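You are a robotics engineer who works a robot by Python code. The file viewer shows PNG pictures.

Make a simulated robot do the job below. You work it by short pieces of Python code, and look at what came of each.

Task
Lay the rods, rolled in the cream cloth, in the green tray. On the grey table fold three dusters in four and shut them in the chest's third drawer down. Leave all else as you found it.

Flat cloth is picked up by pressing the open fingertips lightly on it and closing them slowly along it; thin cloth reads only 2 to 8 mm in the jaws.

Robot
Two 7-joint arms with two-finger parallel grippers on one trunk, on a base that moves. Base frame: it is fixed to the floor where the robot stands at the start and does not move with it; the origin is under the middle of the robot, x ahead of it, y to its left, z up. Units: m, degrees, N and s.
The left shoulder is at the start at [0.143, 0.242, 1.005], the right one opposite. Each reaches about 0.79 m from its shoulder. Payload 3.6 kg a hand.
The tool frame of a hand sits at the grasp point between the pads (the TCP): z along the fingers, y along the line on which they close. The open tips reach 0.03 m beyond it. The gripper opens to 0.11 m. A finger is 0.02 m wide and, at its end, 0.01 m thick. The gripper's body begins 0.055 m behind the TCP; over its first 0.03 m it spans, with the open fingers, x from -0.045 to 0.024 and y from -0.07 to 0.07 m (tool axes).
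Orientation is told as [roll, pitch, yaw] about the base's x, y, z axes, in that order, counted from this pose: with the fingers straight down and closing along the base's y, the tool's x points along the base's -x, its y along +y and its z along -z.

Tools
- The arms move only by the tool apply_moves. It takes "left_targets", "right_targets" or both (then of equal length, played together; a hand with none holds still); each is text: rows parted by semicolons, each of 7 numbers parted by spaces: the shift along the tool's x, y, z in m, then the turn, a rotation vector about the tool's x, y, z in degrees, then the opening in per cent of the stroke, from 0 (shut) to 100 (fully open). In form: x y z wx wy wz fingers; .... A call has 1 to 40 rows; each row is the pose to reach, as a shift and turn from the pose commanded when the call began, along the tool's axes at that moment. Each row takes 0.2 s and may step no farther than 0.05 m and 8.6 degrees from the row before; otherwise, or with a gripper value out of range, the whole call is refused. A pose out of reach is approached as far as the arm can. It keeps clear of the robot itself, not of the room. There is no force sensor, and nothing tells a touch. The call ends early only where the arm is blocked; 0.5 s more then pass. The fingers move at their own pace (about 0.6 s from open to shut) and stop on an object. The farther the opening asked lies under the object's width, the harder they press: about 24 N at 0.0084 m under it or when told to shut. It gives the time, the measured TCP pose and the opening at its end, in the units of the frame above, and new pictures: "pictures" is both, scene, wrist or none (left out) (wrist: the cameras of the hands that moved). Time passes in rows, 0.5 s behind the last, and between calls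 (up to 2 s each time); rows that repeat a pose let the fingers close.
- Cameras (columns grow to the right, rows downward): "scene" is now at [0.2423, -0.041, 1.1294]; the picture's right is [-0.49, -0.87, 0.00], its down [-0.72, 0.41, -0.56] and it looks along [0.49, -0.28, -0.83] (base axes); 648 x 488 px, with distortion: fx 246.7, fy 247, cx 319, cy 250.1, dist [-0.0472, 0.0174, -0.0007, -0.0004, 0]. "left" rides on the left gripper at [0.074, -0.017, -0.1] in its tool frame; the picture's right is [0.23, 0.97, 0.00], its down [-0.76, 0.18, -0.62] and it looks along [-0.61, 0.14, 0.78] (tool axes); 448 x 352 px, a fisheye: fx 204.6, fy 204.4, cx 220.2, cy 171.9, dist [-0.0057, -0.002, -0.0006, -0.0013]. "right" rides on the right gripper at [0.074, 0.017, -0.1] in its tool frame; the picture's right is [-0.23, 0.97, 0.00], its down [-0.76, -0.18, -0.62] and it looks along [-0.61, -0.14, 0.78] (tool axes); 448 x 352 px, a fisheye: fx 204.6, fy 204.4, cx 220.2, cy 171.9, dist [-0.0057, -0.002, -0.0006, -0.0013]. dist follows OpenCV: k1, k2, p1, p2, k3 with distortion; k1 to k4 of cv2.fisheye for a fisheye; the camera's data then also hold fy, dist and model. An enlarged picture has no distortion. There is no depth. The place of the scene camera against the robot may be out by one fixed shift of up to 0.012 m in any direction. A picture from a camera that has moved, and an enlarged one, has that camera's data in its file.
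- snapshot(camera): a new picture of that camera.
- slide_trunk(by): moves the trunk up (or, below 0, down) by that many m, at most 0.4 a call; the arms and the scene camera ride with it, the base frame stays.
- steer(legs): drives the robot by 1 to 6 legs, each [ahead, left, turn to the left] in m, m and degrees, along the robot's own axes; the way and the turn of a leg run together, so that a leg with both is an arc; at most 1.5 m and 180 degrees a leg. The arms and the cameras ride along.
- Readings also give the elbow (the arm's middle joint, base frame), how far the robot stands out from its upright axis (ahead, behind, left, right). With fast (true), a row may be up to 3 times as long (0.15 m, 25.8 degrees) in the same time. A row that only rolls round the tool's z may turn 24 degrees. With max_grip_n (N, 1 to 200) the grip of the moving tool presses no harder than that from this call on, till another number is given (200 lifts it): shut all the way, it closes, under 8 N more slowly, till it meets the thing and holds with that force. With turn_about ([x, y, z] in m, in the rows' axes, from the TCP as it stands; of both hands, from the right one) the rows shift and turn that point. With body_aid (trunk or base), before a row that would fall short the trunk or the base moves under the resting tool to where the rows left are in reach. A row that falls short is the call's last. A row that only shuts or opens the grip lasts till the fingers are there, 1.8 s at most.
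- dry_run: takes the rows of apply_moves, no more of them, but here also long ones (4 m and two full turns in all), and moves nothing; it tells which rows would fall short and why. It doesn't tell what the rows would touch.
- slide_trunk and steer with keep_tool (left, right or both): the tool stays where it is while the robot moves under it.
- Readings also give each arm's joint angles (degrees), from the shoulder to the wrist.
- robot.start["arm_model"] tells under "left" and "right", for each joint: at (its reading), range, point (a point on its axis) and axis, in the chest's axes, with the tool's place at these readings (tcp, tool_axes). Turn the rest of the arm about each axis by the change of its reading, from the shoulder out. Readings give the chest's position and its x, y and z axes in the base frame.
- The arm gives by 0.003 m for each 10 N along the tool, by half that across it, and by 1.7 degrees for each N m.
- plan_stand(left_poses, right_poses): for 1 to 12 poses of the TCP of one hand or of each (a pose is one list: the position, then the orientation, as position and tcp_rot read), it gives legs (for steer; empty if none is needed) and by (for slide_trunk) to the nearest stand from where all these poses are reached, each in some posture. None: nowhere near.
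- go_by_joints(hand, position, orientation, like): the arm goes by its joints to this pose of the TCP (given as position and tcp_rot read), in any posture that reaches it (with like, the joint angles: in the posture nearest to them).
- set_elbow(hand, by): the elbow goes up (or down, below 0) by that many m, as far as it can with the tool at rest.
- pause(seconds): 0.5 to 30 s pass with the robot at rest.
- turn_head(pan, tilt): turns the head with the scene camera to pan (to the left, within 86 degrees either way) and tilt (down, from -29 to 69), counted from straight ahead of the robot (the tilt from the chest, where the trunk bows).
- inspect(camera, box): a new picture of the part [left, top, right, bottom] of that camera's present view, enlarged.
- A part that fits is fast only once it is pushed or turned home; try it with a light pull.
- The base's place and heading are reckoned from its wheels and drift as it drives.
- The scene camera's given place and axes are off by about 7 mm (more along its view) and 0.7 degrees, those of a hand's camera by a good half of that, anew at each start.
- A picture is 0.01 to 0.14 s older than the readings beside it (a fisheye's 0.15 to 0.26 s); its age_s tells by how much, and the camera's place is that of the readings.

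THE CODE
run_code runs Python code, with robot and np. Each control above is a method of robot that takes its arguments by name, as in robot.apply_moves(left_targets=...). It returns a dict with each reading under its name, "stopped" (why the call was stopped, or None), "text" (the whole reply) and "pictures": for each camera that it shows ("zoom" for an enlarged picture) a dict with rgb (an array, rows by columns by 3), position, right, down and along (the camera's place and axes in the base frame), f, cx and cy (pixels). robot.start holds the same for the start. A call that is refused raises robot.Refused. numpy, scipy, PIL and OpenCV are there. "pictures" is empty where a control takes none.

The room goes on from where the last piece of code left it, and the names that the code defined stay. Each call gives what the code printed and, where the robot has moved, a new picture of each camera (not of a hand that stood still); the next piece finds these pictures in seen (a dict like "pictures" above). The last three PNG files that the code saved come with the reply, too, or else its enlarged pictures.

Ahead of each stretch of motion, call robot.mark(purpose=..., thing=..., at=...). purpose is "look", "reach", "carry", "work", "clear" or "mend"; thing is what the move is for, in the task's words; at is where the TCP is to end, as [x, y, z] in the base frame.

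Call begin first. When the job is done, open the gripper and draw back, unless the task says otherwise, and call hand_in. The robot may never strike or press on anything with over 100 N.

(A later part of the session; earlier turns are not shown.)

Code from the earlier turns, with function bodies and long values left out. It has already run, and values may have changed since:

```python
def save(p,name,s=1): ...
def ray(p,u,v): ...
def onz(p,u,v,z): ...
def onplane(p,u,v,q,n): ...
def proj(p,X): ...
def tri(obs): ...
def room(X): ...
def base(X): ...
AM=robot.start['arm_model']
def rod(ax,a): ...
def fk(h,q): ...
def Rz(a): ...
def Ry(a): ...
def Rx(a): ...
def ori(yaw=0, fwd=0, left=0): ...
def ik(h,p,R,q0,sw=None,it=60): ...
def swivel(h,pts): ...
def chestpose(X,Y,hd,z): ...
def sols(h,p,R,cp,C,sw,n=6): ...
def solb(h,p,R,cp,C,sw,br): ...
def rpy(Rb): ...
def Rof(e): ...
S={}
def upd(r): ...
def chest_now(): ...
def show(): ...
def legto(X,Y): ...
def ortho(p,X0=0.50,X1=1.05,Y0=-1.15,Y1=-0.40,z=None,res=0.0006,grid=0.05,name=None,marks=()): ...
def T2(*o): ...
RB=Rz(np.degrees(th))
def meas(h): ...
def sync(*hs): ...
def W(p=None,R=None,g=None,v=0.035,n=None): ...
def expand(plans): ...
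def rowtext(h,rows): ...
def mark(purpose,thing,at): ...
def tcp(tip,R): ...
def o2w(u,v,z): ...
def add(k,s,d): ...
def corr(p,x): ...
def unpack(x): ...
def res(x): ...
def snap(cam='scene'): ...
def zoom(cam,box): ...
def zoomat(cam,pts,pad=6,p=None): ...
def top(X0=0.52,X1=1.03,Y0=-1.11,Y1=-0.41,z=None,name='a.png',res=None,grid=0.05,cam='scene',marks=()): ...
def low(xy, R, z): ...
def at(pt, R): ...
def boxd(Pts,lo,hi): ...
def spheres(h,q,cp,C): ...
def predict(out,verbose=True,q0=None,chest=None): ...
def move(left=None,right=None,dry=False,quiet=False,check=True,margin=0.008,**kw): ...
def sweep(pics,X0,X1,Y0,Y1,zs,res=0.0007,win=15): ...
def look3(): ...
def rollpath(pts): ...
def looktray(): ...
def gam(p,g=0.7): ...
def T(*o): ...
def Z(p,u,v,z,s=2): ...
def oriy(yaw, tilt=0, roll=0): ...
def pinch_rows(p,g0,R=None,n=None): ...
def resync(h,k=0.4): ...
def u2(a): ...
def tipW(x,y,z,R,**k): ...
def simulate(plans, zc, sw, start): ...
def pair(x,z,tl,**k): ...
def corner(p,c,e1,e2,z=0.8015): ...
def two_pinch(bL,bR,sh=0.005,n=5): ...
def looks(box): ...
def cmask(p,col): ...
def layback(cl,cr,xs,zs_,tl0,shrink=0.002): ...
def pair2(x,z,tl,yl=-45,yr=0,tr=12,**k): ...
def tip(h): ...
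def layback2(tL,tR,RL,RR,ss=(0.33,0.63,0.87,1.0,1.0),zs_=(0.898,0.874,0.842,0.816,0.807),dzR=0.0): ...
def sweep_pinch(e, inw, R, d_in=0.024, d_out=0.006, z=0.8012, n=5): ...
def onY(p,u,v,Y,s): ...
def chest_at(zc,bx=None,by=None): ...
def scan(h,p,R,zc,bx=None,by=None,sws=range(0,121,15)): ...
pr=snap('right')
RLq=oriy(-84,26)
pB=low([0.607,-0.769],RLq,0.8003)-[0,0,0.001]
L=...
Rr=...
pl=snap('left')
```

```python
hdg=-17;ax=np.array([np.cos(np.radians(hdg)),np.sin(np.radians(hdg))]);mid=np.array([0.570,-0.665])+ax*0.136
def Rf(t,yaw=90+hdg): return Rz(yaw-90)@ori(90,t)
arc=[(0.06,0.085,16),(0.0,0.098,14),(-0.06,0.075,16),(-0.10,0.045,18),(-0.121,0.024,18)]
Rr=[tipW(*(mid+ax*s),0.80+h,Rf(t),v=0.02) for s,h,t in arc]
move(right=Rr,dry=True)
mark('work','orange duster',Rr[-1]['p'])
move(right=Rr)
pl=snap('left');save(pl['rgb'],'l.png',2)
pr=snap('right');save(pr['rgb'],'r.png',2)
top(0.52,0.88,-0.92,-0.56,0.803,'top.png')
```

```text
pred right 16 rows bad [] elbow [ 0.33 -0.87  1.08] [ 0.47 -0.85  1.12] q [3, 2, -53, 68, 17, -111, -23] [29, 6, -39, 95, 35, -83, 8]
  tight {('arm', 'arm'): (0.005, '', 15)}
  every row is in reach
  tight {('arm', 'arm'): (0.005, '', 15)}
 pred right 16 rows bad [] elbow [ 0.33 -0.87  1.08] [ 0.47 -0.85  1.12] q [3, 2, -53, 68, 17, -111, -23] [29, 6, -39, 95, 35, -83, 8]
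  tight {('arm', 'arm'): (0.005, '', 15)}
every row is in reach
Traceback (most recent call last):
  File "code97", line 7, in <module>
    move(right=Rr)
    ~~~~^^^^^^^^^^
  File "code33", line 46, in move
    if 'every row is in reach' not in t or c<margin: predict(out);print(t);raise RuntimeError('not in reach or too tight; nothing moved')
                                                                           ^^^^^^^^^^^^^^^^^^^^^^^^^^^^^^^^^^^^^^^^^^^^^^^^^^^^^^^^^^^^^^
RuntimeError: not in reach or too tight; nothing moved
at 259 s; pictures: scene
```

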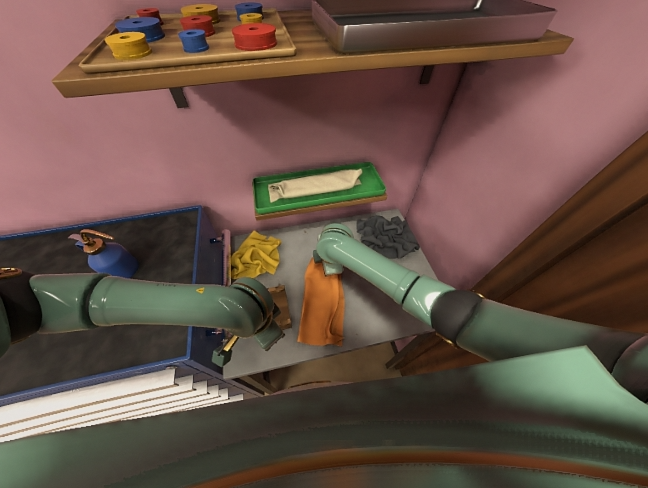

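```python
def Rh(psi,al,side):
    # fingers toward heading psi, pitched down by al, closing in the vertical plane; side=-90: camera to the left
    return Rz(psi)@ori(side,90-al)
import itertools,time
t0=time.time();rg=np.array(AM['left']['range']);out_=[]
for zc,Y,psi,al,side in itertools.product((1.25,1.12),(-0.2,-0.05,0.08),(0,25),(20,40),(-90,90)):
    R=Rh(psi,al,side);cp,C,b=chest_at(zc)
    for sw in(30,70):
        q=solb('left',base(tcp([0.545,Y,0.735],R)),RB@R,cp,C,sw,-1)
        if q is None: continue
        Q=[q];ok=True;mt=1
        for x in np.arange(0.52,0.31,-0.03):
            q,ok=ik('left',C.T@(base(tcp([x,Y,0.735],R))-cp),C.T@RB@R,q,None,30);Q.append(q)
            if not ok:break
            A=spheres('left',q,cp,C);mt=min(mt,(np.linalg.norm(A[3:,:2]-b[:2],axis=1)-A[3:,3]).min())
        if ok:
            Q=np.array(Q);mg=min((Q-rg[:,0]).min(),(rg[:,1]-Q).min())
            out_.append((round(mg),zc,Y,psi,al,side,sw,round(mt,2),Q[0].round().astype(int).tolist(),Q[-1].round().astype(int).tolist()))
for o in sorted(out_,reverse=True)[:25]:print(o)
print(time.time()-t0)
```

```text
(37, 1.25, 0.08, 25, 40, 90, 30, np.float64(0.25), [-14, 20, 63, 65, 87, -50, 37], [-29, 19, 83, 45, 118, -73, 11])
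(31, 1.12, 0.08, 25, 40, 90, 30, np.float64(0.24), [-21, 18, 72, 92, 88, -66, 64], [-35, 12, 91, 71, 121, -83, 35])
(29, 1.12, 0.08, 0, 40, 90, 30, np.float64(0.28), [-19, 29, 75, 72, 113, -89, 41], [-37, 30, 93, 39, 135, -113, 20])
(28, 1.25, -0.05, 0, 40, 90, 30, np.float64(0.22), [-18, 8, 63, 80, 96, -72, 28], [-35, 6, 78, 62, 125, -92, 7])
(27, 1.12, 0.08, 25, 40, -90, 30, np.float64(0.24), [-21, 18, 72, 92, 88, -66, -116], [-35, 12, 91, 71, 121, -83, -145])
(24, 1.25, 0.08, 25, 40, 90, 70, np.float64(0.27), [-31, 33, 36, 65, 115, -24, 29], [-39, 22, 63, 45, 140, -62, 3])
(23, 1.12, -0.05, 0, 40, 90, 30, np.float64(0.2), [-23, 7, 72, 106, 105, -86, 52], [-40, 0, 87, 83, 136, -104, 28])
(20, 1.12, -0.05, 0, 40, -90, 30, np.float64(0.2), [-23, 7, 72, 106, 105, -86, -128], [-40, 0, 87, 83, 136, -104, -152])
(18, 1.25, -0.05, 0, 40, 90, 70, np.float64(0.25), [-37, 24, 37, 80, 118, -40, 17], [-48, 12, 55, 62, 145, -74, -6])
(17, 1.25, -0.05, 25, 40, 90, 30, np.float64(0.19), [-21, -1, 56, 94, 71, -44, 51], [-39, -6, 70, 80, 120, -59, 13])
(17, 1.12, 0.08, 25, 40, 90, 70, np.float64(0.25), [-48, 30, 54, 92, 99, -31, 61], [-49, 13, 74, 71, 137, -66, 25])
(17, 1.12, 0.08, 25, 40, -90, 70, np.float64(0.25), [-48, 30, 54, 92, 99, -31, -119], [-49, 13, 74, 71, 137, -66, -155])
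(16, 1.12, 0.08, 25, 20, 90, 30, np.float64(0.23), [-19, 13, 71, 84, 114, -51, 28], [-33, 13, 89, 54, 148, -87, 14])
(12, 1.25, -0.05, 25, 20, 90, 30, np.float64(0.18), [-18, -3, 59, 79, 123, -40, -5], [-32, -2, 74, 56, 152, -78, -10])
(12, 1.12, 0.08, 0, 40, -90, 30, np.float64(0.28), [-20, 29, 75, 72, 113, -89, -139], [-37, 30, 93, 39, 135, -113, -160])
(11, 1.12, -0.05, 25, 40, 90, 30, np.float64(0.17), [-25, -3, 66, 119, 76, -63, 73], [-43, -12, 81, 99, 123, -71, 33])
(11, 1.12, -0.05, 25, 40, -90, 30, np.float64(0.17), [-25, -3, 66, 119, 76, -63, -107], [-43, -12, 81, 99, 123, -71, -147])
(9, 1.12, -0.05, 25, 20, 90, 30, np.float64(0.16), [-24, -9, 65, 110, 104, -44, 31], [-37, -12, 82, 84, 149, -78, 11])
(9, 1.12, -0.05, 0, 40, 90, 70, np.float64(0.22), [-50, 21, 53, 106, 116, -46, 38], [-57, 5, 66, 83, 149, -81, 10])
(8, 1.25, -0.2, 0, 40, 90, 70, np.float64(0.19), [-45, 12, 24, 105, 84, -22, 36], [-58, -8, 43, 89, 140, -58, -15])
(8, 1.25, -0.2, 0, 20, 90, 30, np.float64(0.14), [-21, -14, 59, 88, 119, -68, -2], [-37, -11, 68, 63, 152, -100, -11])
(6, 1.25, -0.2, 25, 20, 90, 70, np.float64(0.22), [-42, 8, 8, 95, -113, -31, -115], [-60, 10, 0, 76, -121, -71, -73])
(6, 1.25, -0.2, 25, 20, -90, 70, np.float64(0.22), [-42, 8, 8, 95, -113, -31, 65], [-60, 10, 0, 76, -121, -71, 107])
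(6, 1.12, 0.08, 25, 20, -90, 30, np.float64(0.23), [-19, 13, 71, 84, 114, -51, -152], [-33, 13, 89, 54, 148, -87, -166])
(5, 1.25, -0.05, 25, 40, -90, 30, np.float64(0.19), [-21, -1, 56, 94, 71, -44, -129], [-39, -6, 70, 80, 120, -59, -167])
5.225731134414673
at 259 s; pictures: none, as the robot has not moved
```

```python
L=[tipW(0.58,-0.50,0.95,ori(-60,10,0),v=0.03),tipW(0.55,-0.45,0.965,ori(-60,10,0),v=0.03)]
move(left=L,right=Rr,dry=True)
mark('work','orange duster',Rr[-1]['p'])
move(left=L,right=Rr)
pl=snap('left');save(pl['rgb'],'l.png',2)
pr=snap('right');save(pr['rgb'],'r.png',2)
top(0.52,0.88,-0.92,-0.56,0.803,'top.png')
```

```text
pred left 16 rows bad [] elbow [ 0.54 -0.25  1.23] [ 0.58 -0.17  1.26] q [59, 32, -108, 120, 63, -97, 71] [59, 48, -105, 136, 68, -96, 72]
 pred right 16 rows bad [] elbow [ 0.33 -0.87  1.08] [ 0.47 -0.85  1.12] q [3, 2, -53, 68, 17, -111, -23] [29, 6, -39, 95, 35, -83, 8]
  every row is in reach
left at [ 0.5442 -0.4493  0.9935] err mm [-0.6  0.7 -1. ] rot [-0.1  0.3  0.3] gap 0.0282 elb [ 0.54 -0.17  1.25] q [58, 48, -108, 136, 63, -97, 71] chest z 1.3884
right at [ 0.5746 -0.6656  0.8527] err mm [-0.8  1.1  0.2] rot [-0.1 -0.3  0.3] gap 0.002 elb [ 0.33 -0.87  1.08] q [2, 6, -54, 91, 16, -96, 8] chest z 1.3884
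top.png X=0.880-v*0.000379 Y=-0.560-u*0.000379
at 262 s; pictures: scene, right, left, l.png, r.png, top.png
```

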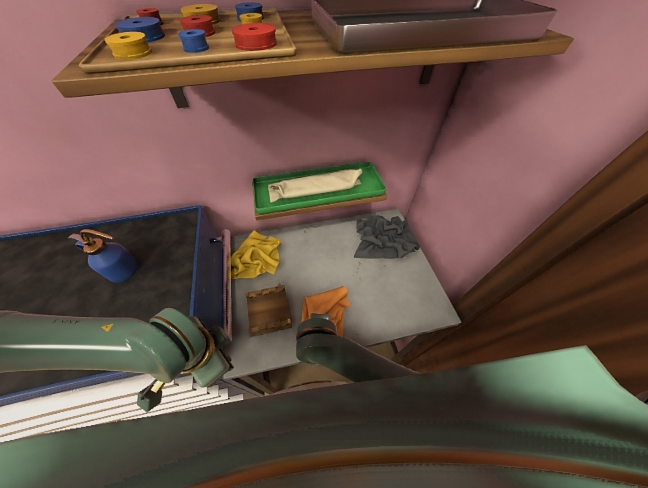

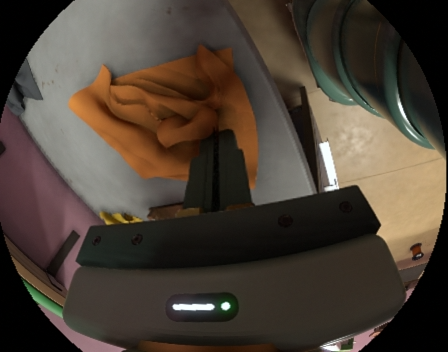

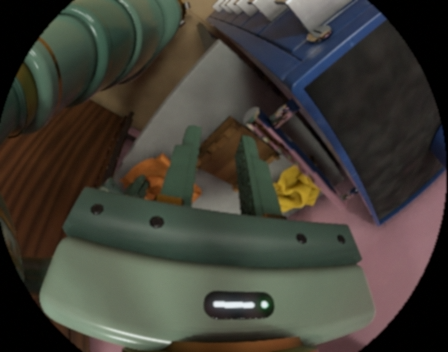

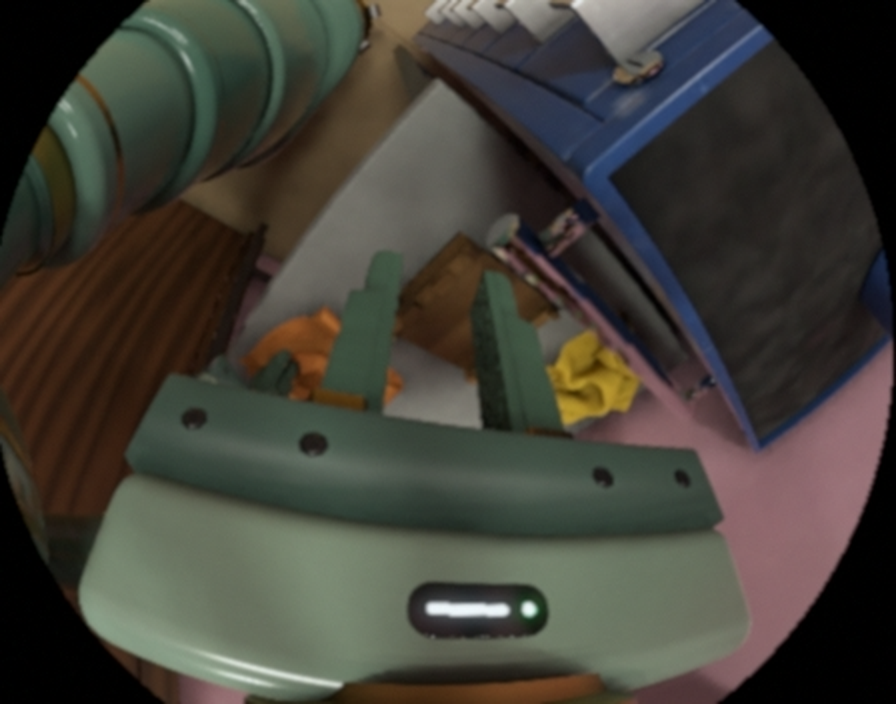

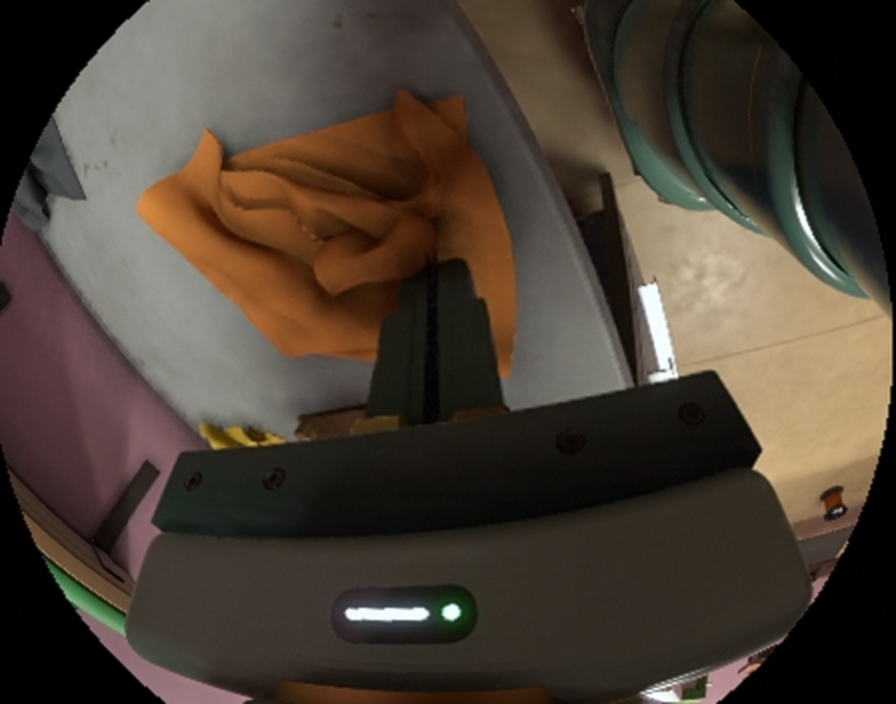

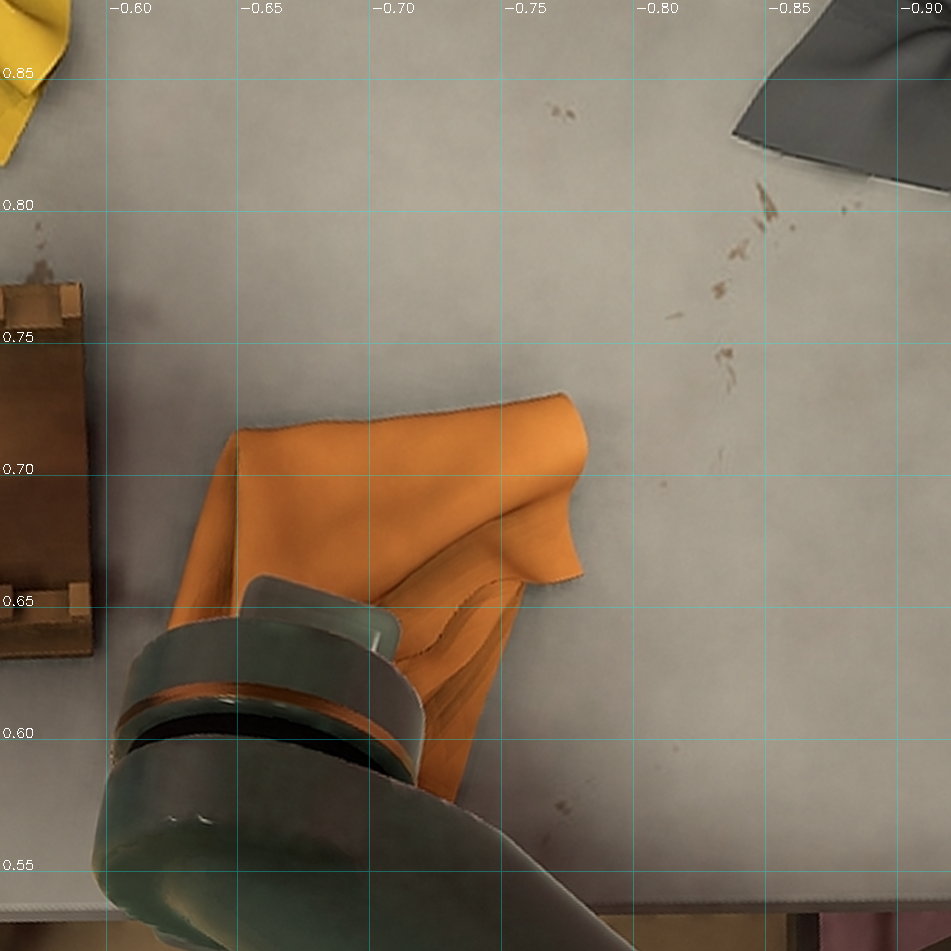

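```python
zr=zoom('right',[60,35,270,200]);save(zr['rgb'],'r.png',2.5)
ortho(zr,0.53,0.76,-0.81,-0.58,0.812,0.00025,0.02,'o.png',[tip('right')[:2]])
zl=zoom('left',[100,140,215,215]);save(zl['rgb'],'l.png',2)
```

```text
at 262 s; pictures: r.png, o.png, l.png
```

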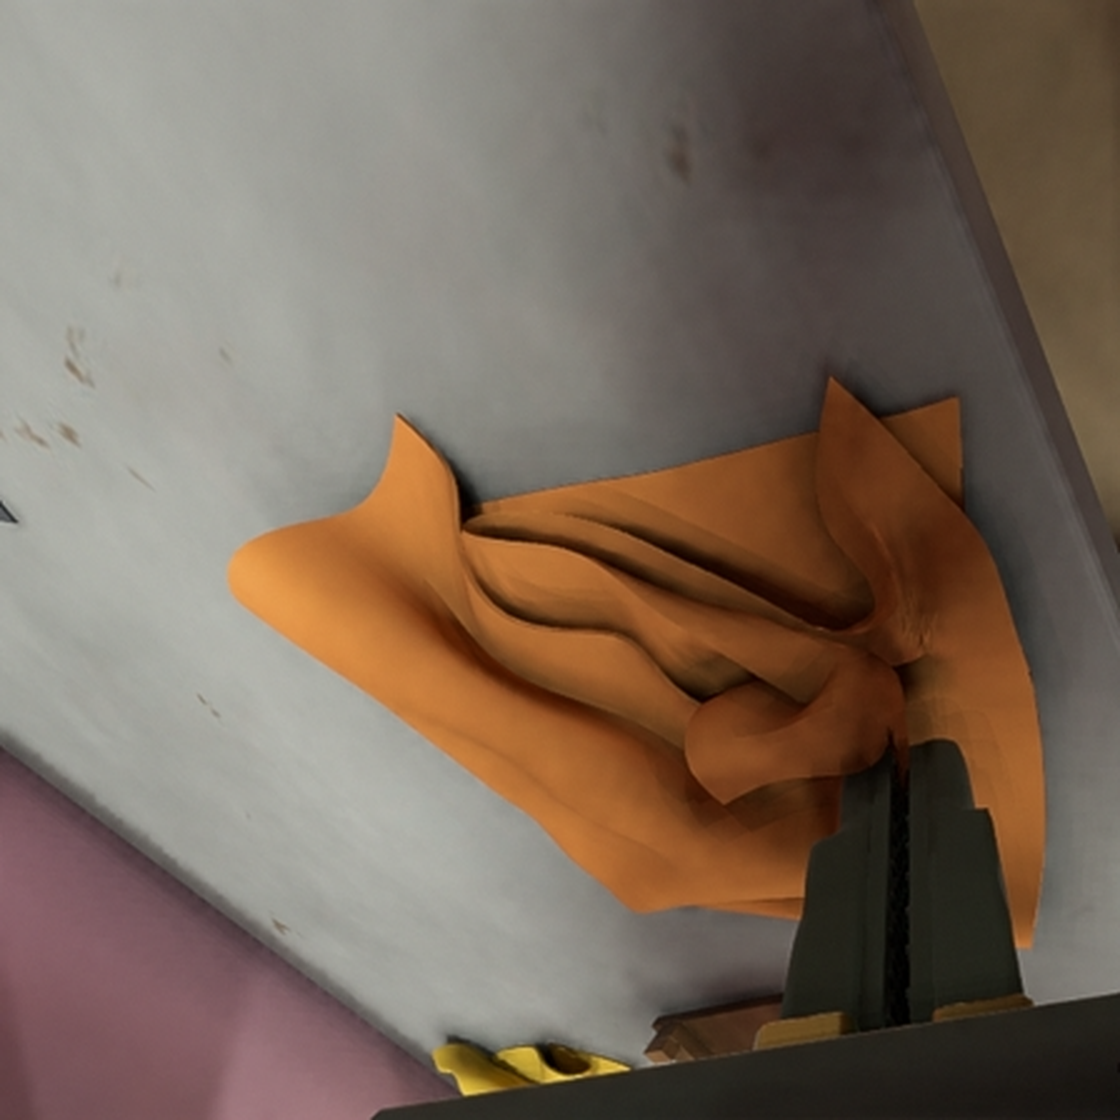

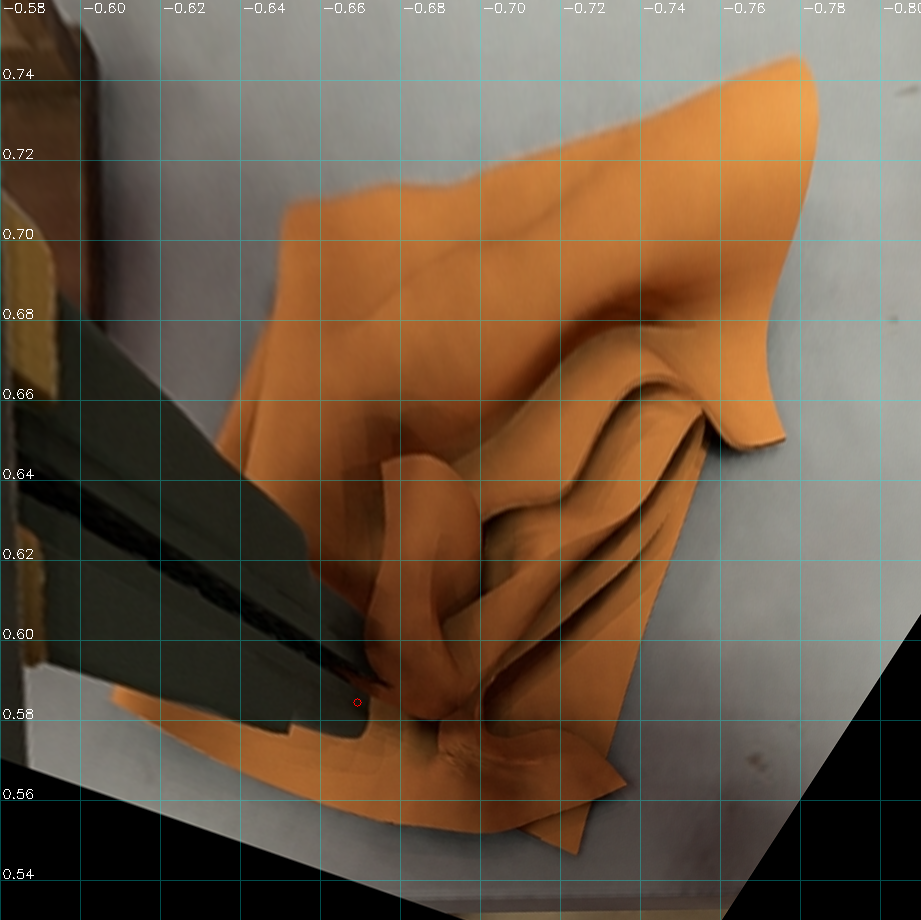

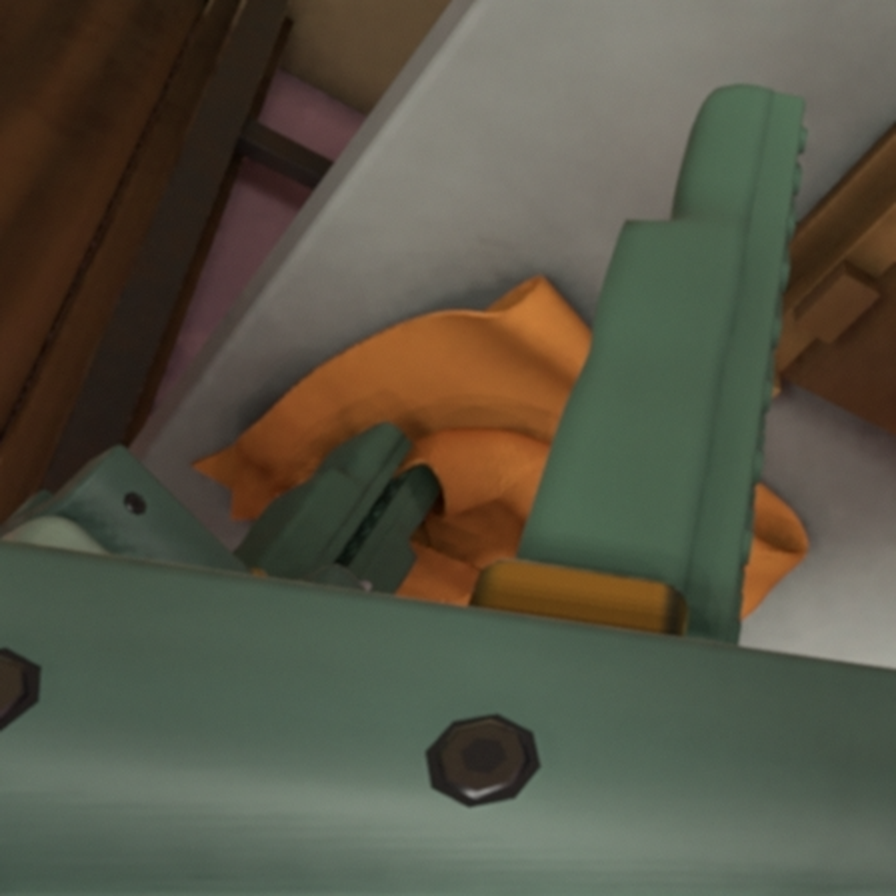

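```python
t=tip('right')
Rr=[tipW(*(mid+ax*-0.128),0.815,Rf(18),v=0.012),W(g=0.024,n=3),tipW(*(mid+ax*-0.130),0.86,Rf(15),v=0.018),tipW(0.60,-0.80,0.92,ori(80,8),v=0.035),tipW(0.62,-0.86,0.93,ori(90,8),v=0.035,g=0.034)]
mark('clear','orange duster',Rr[-1]['p'])
move(right=Rr)
pr=snap('right');save(pr['rgb'],'r.png',2)
ps=top(0.52,0.78,-0.83,-0.57,0.808,'top.png',grid=0.02)
```

```text
right at [ 0.6154 -0.8603  0.9579] err mm [-0.4 -0.3 -1.8] rot [ 0.  -0.1  0.2] gap 0.034 elb [ 0.34 -0.99  1.11] q [3, 27, -25, 115, 62, -118, -21] chest z 1.3885
top.png X=0.780-v*0.000274 Y=-0.570-u*0.000274
at 266 s; pictures: scene, right, r.png, top.png
```

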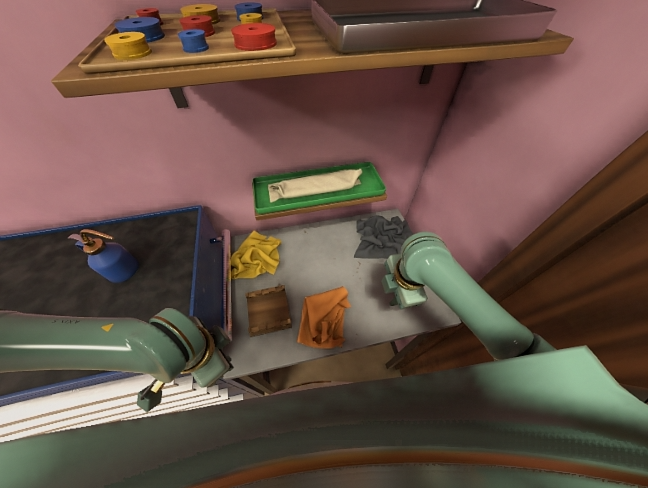

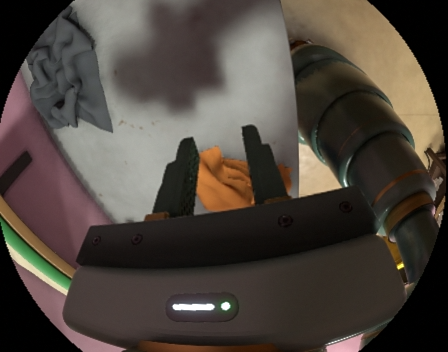

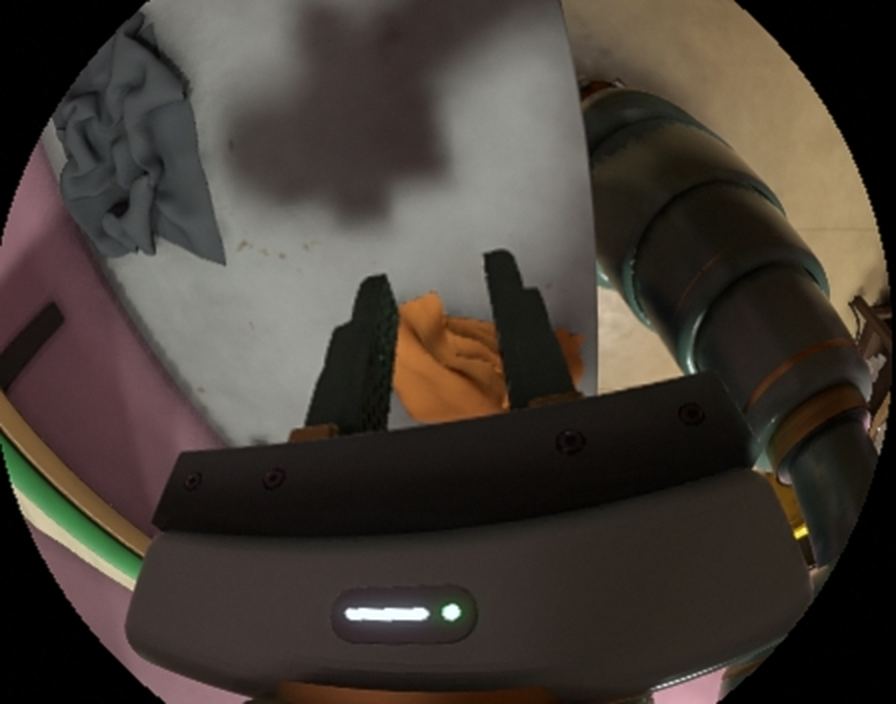

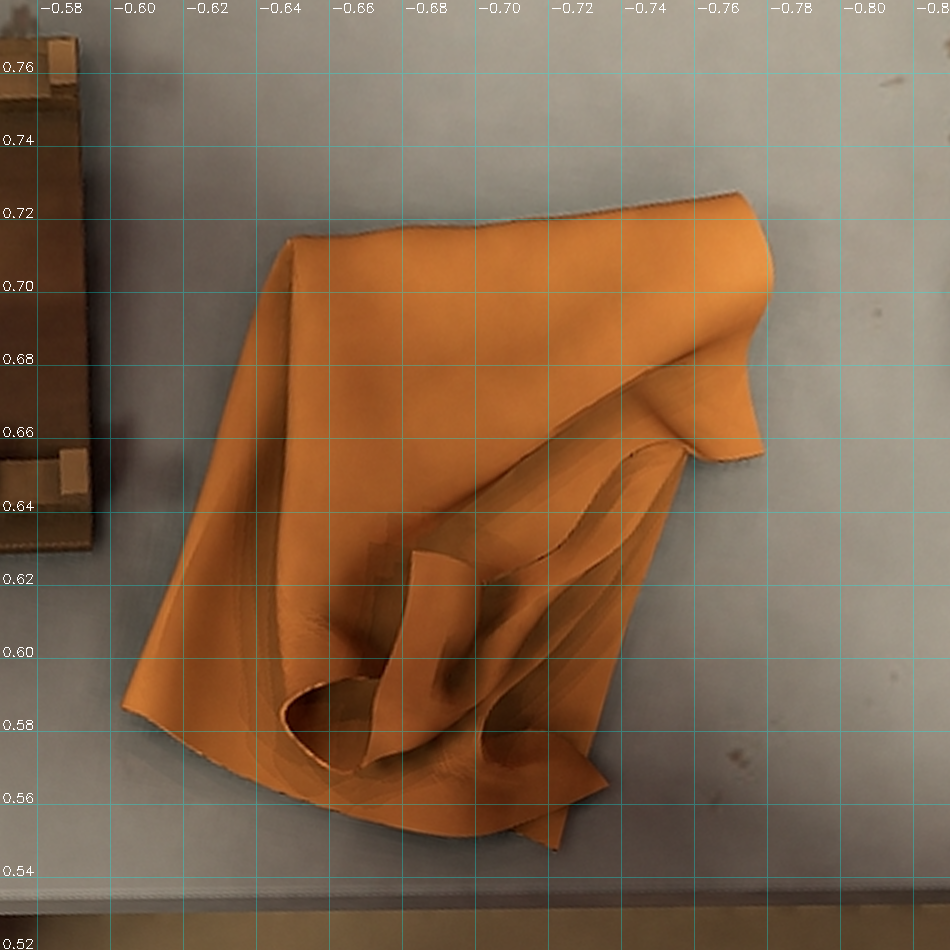

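```python
zr=zoom('right',[190,135,300,220]);save(zr['rgb'],'r.png',2)
zl=zoom('left',[110,140,210,215]);save(zl['rgb'],'l.png',2)
zs=zoomat('scene',[[0.54,-0.59,0.8],[0.74,-0.79,0.8],[0.54,-0.79,0.8],[0.74,-0.59,0.8]],2);save(zs['rgb'],'z.png',2)
```

```text
at 266 s; pictures: r.png, l.png, z.png
```

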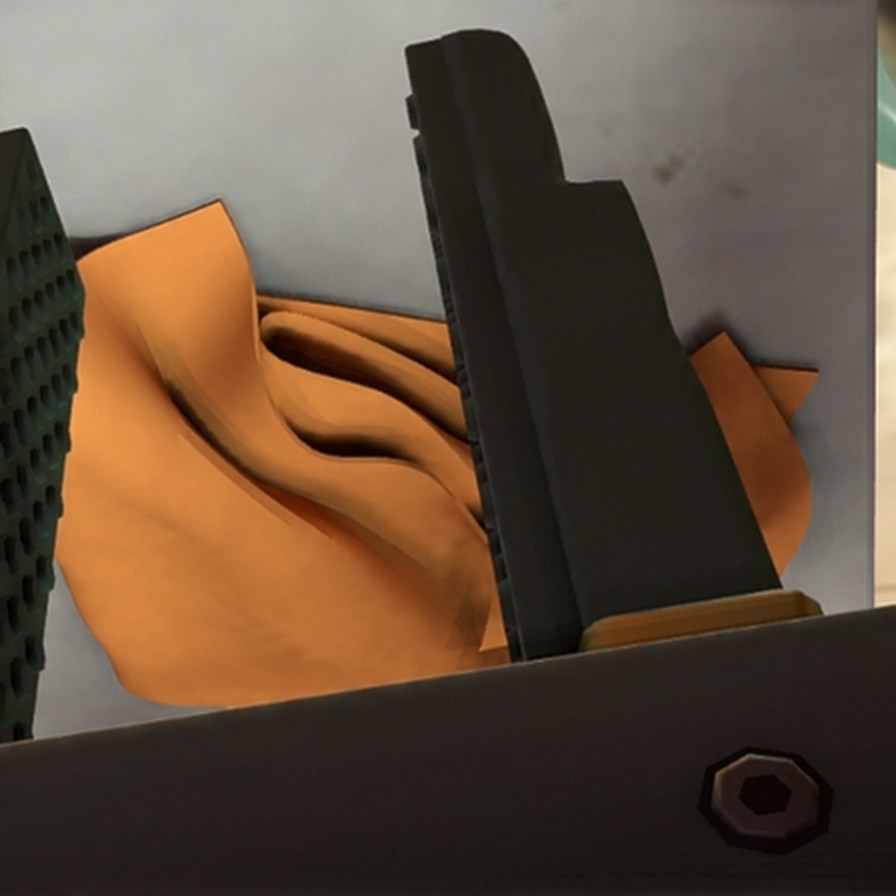

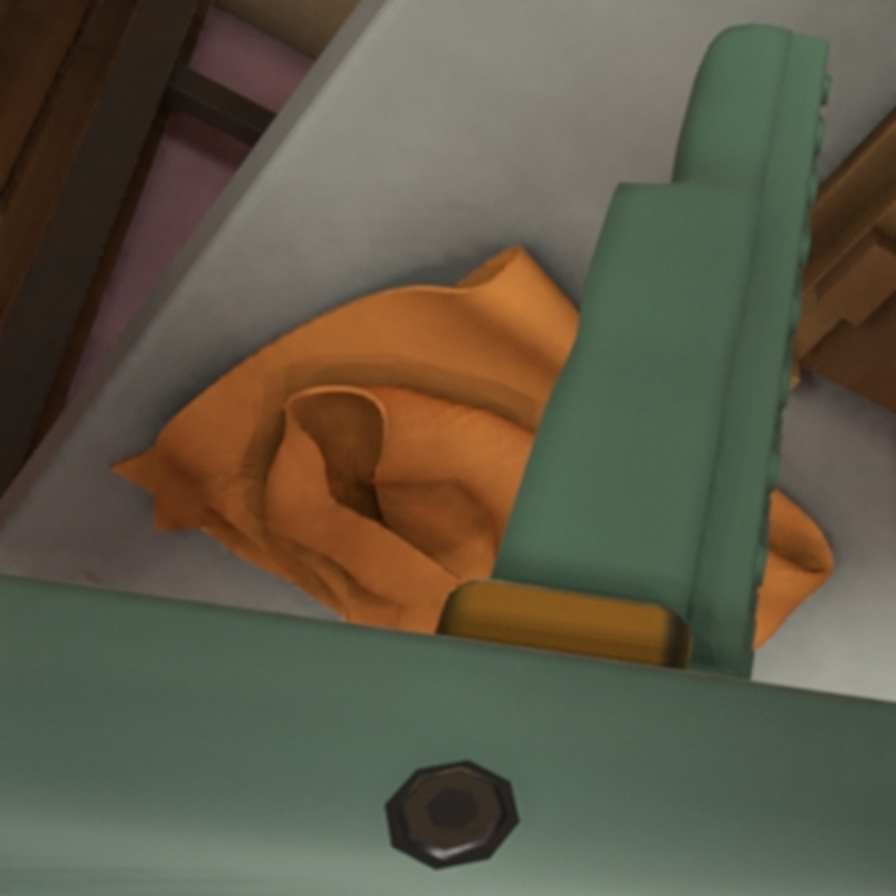

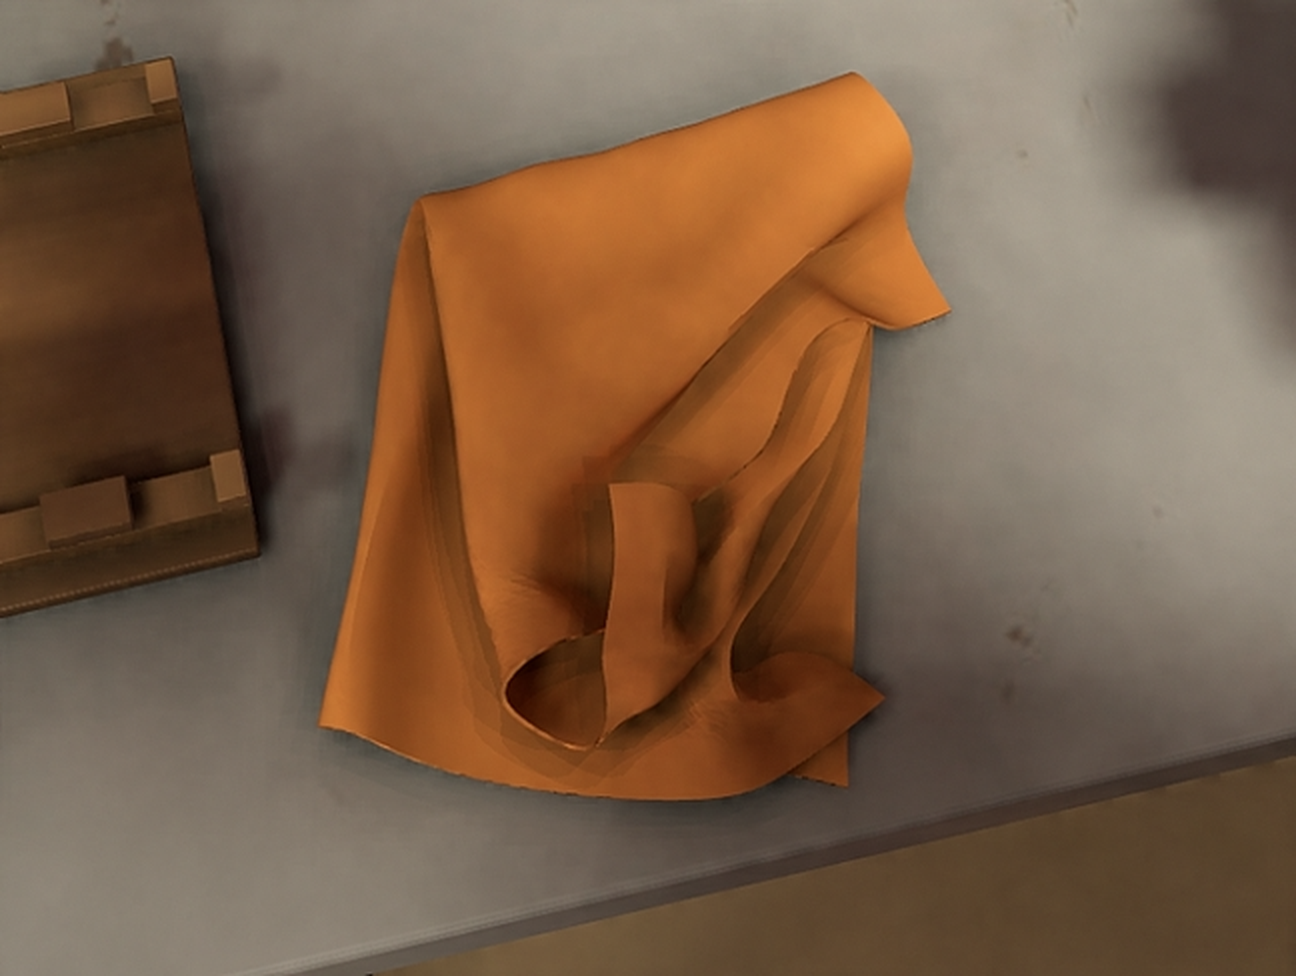

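```python
print('D',T((zs,610,485,2),(zr,478,651,2)))
print('C',T((zs,951,314,2),(zr,220,201,2)))
print('B',T((zs,885,697,2),(zr,724,333,2)),T((zs,885,697,2),(zl,155,530,2)))
print('A',T((zs,847,786,2),(zr,818,372,2)),T((zs,847,786,2),(zl,112,468,2)))
print('kink',T((zs,598,746,2),(zl,288,404,2)))
print('crease corner low',T((zs,320,724,2),(zl,518,246,2)))
```

```text
D (array([ 0.6214, -0.6814,  0.83  ]), [0.0002, 0.0002])
C (array([ 0.6582, -0.7805,  0.8003]), [0.0005, 0.0005])
B (array([ 0.5668, -0.7377,  0.8016]), [0.0001, 0.0001]) (array([ 0.5671, -0.7376,  0.8018]), [0.0003, 0.0003])
A (array([ 0.5491, -0.7238,  0.7993]), [0.0002, 0.0002]) (array([ 0.5497, -0.7236,  0.8001]), [0.0005, 0.0005])
kink (array([ 0.5676, -0.6668,  0.8133]), [0.0006, 0.0006])
crease corner low (array([ 0.5874, -0.6034,  0.8043]), [0.0003, 0.0003])
at 266 s; pictures: none, as the robot has not moved
```

```python
RD=ori(168,4)
Rr=[tipW(0.615,-0.76,0.90,ori(135,6),v=0.035),tipW(0.611,-0.69,0.865,RD,v=0.03,g=0.038),tipW(0.611,-0.69,0.84,RD,v=0.02)]
move(right=Rr,dry=True)
mark('mend','orange duster',tcp([0.611,-0.69,0.819],RD))
move(right=Rr)
zr=zoom('right',[140,70,310,210]);save(zr['rgb'],'r.png',2)
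zl=zoom('left',[110,140,210,215]);save(zl['rgb'],'l.png',2)
```

```text
pred right 13 rows bad [] elbow [ 0.34 -0.99  1.1 ] [ 0.42 -0.91  1.1 ] q [4, 14, -61, 90, 52, -119, -82] [20, 26, -28, 115, 61, -102, -26]
  every row is in reach
right at [ 0.6066 -0.6901  0.8697] err mm [-2.3 -0.1 -0.2] rot [-0.   0.   0.2] gap 0.038 elb [ 0.42 -0.92  1.1 ] q [21, 14, -62, 90, 52, -102, -81] chest z 1.3885
at 269 s; pictures: scene, right, r.png, l.png
```

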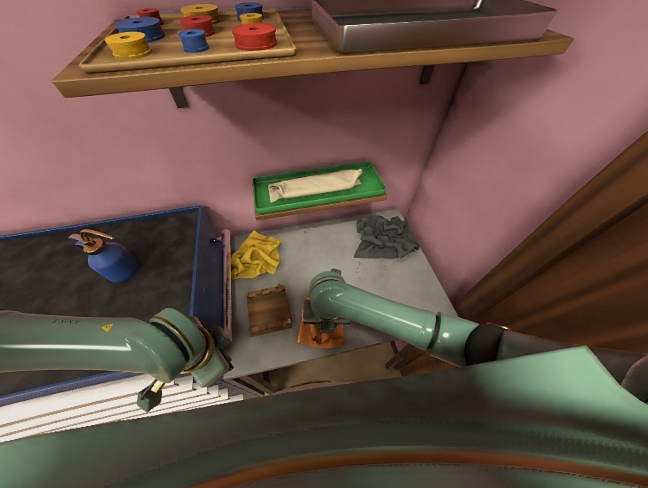

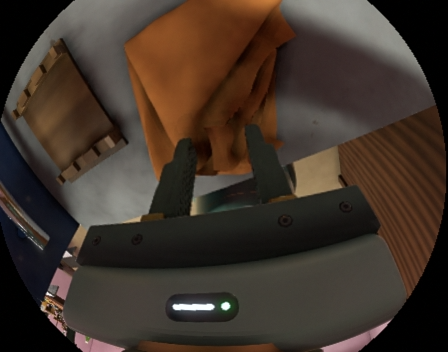

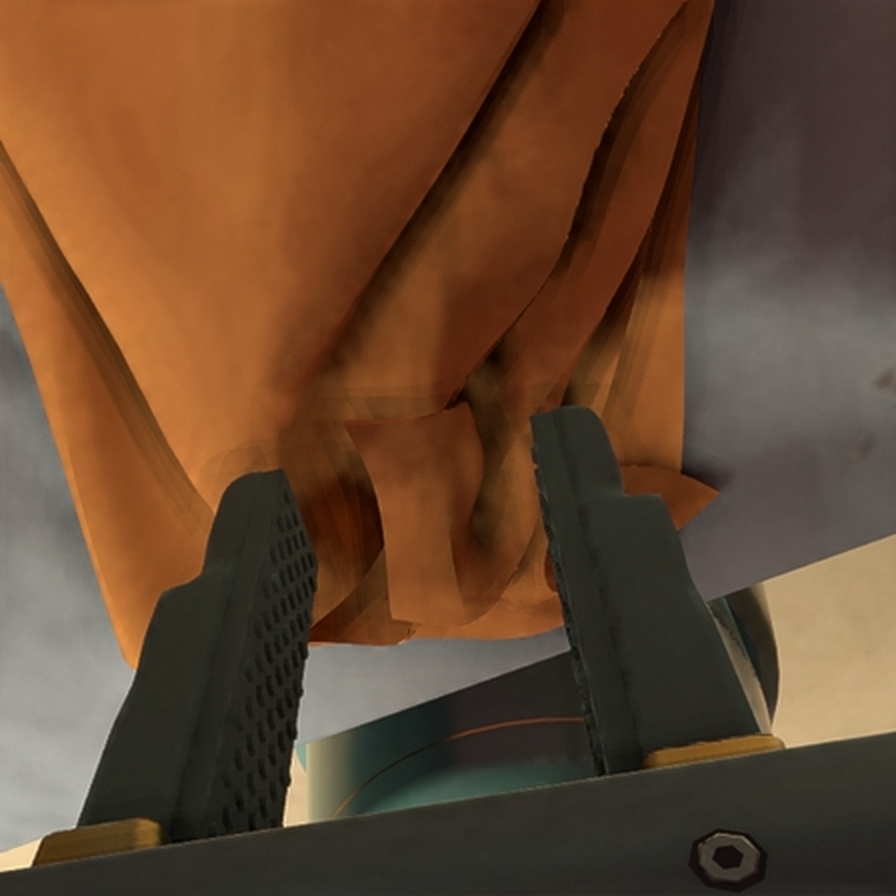

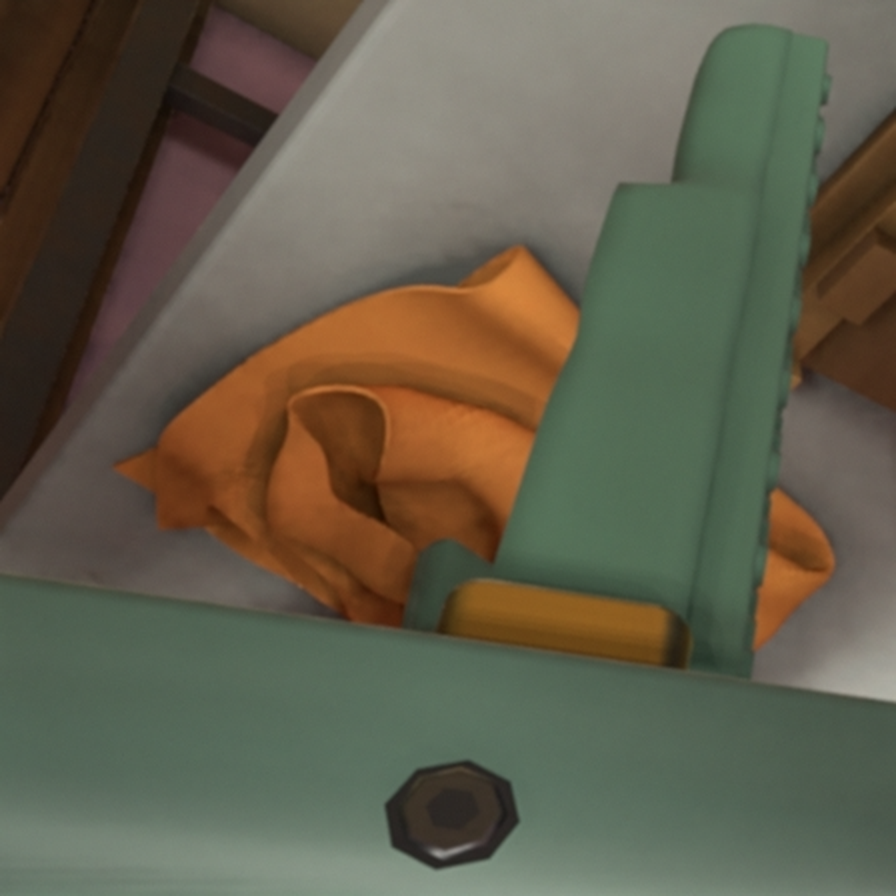

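```python
Rr=[tipW(0.613,-0.69,0.819,RD,v=0.015),W(g=0.004,n=4),W(g=0.0,n=1),W(n=1)]
move(right=Rr)
Rr=[tipW(0.602,-0.712,0.832,ori(145,2),v=0.012),tipW(0.582,-0.726,0.826,ori(118,0),v=0.012)]
move(right=Rr)
zr=zoom('right',[110,40,310,200]);save(zr['rgb'],'r.png',2)
zl=zoom('left',[110,140,210,215]);save(zl['rgb'],'l.png',2)
```

```text
right at [ 0.6105 -0.6901  0.8499] err mm [-0.4 -0.1  1. ] rot [-0.   0.1  0. ] gap 0.0023 elb [ 0.42 -0.91  1.1 ] q [21, 14, -63, 85, 50, -96, -84] chest z 1.3885
right at [ 0.5831 -0.7254  0.8566] err mm [1.1 0.6 0.6] rot [-0.2 -0.2  0. ] gap 0.0023 elb [ 0.37 -0.91  1.09] q [9, 14, -47, 93, 48, -107, -42] chest z 1.3882
at 274 s; pictures: scene, right, r.png, l.png
```

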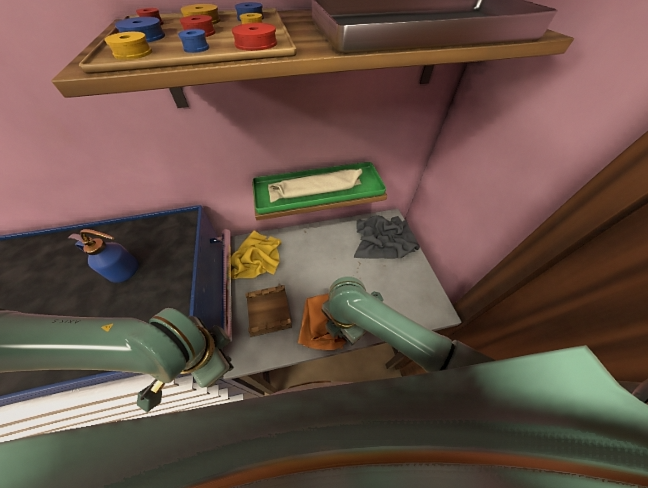

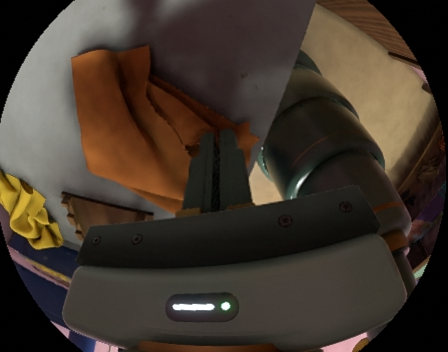

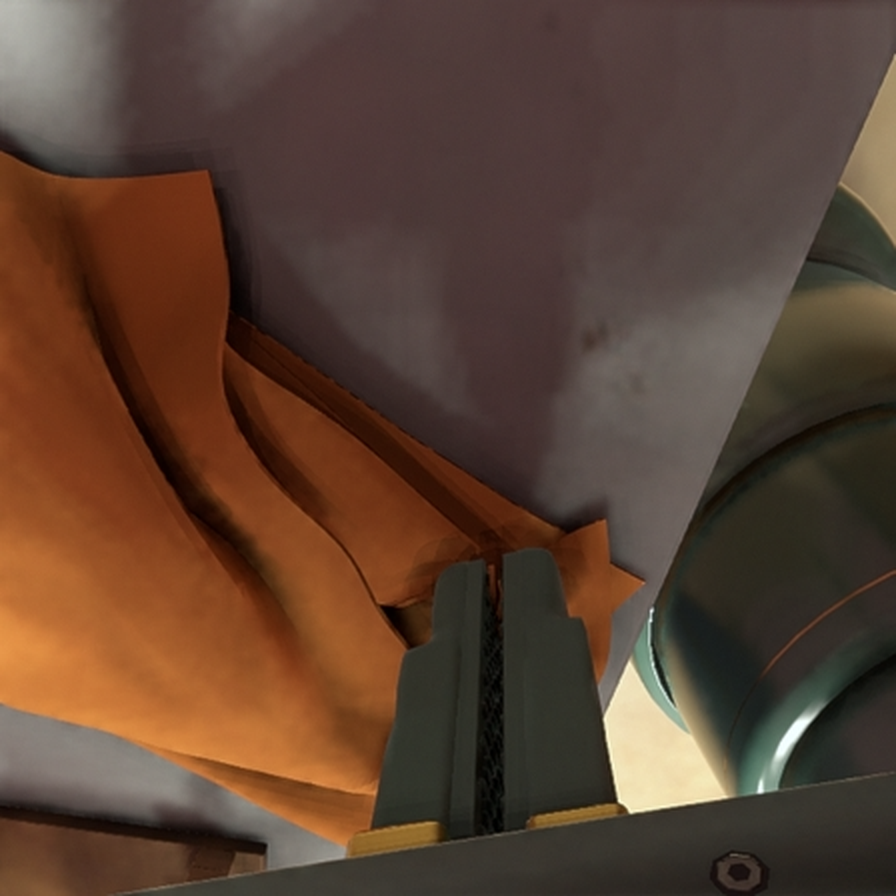

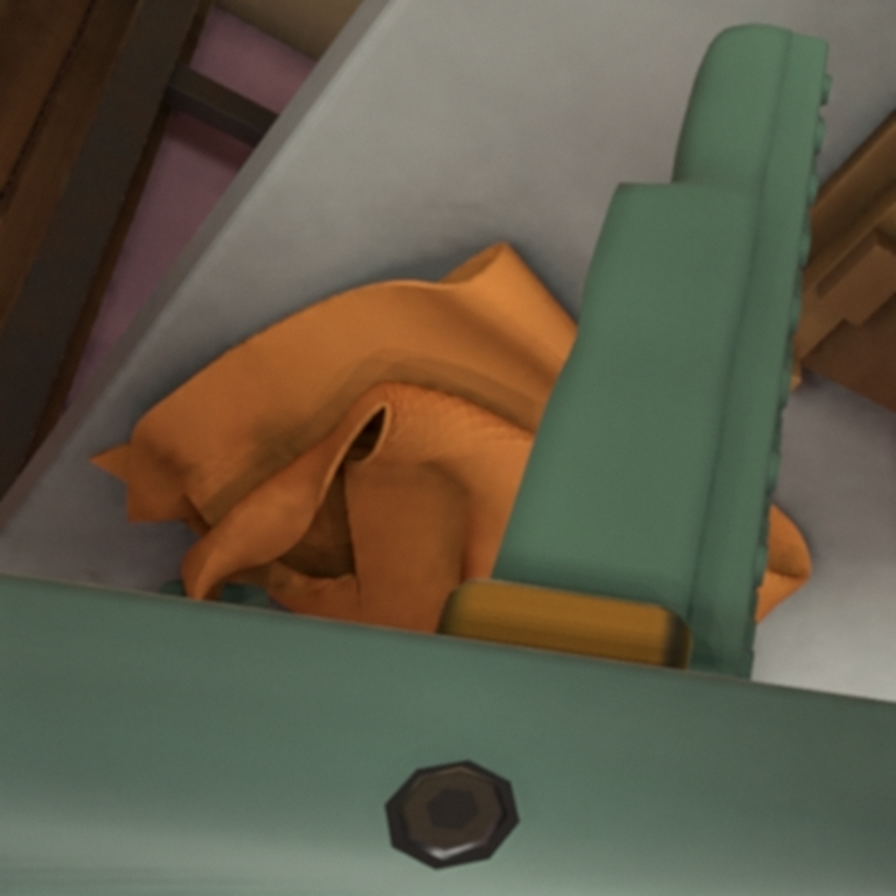

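```python
RC=ori(92,3)
Rr=[tipW(0.579,-0.727,0.808,ori(112,0),v=0.012),W(g=0.022,n=3),tipW(0.583,-0.73,0.84,ori(108,0),v=0.016),tipW(0.655,-0.775,0.845,RC,v=0.03,g=0.032)]
move(right=Rr)
zr=zoom('right',[110,20,380,220]);save(zr['rgb'],'r.png',2)
ortho(zr,0.53,0.76,-0.81,-0.58,0.802,0.00025,0.02,'o.png',[tip('right')[:2]])
ps=top(0.52,0.78,-0.83,-0.57,0.808,'top.png',grid=0.02)
```

```text
right at [ 0.6555 -0.7749  0.872 ] err mm [ 2.1  0.1 -3. ] rot [ 0.2 -0.1 -0.1] gap 0.0321 elb [ 0.39 -0.91  1.09] q [13, 12, -36, 87, 49, -105, -28] chest z 1.3882
top.png X=0.780-v*0.000274 Y=-0.570-u*0.000274
at 282 s; pictures: scene, right, r.png, o.png, top.png
```

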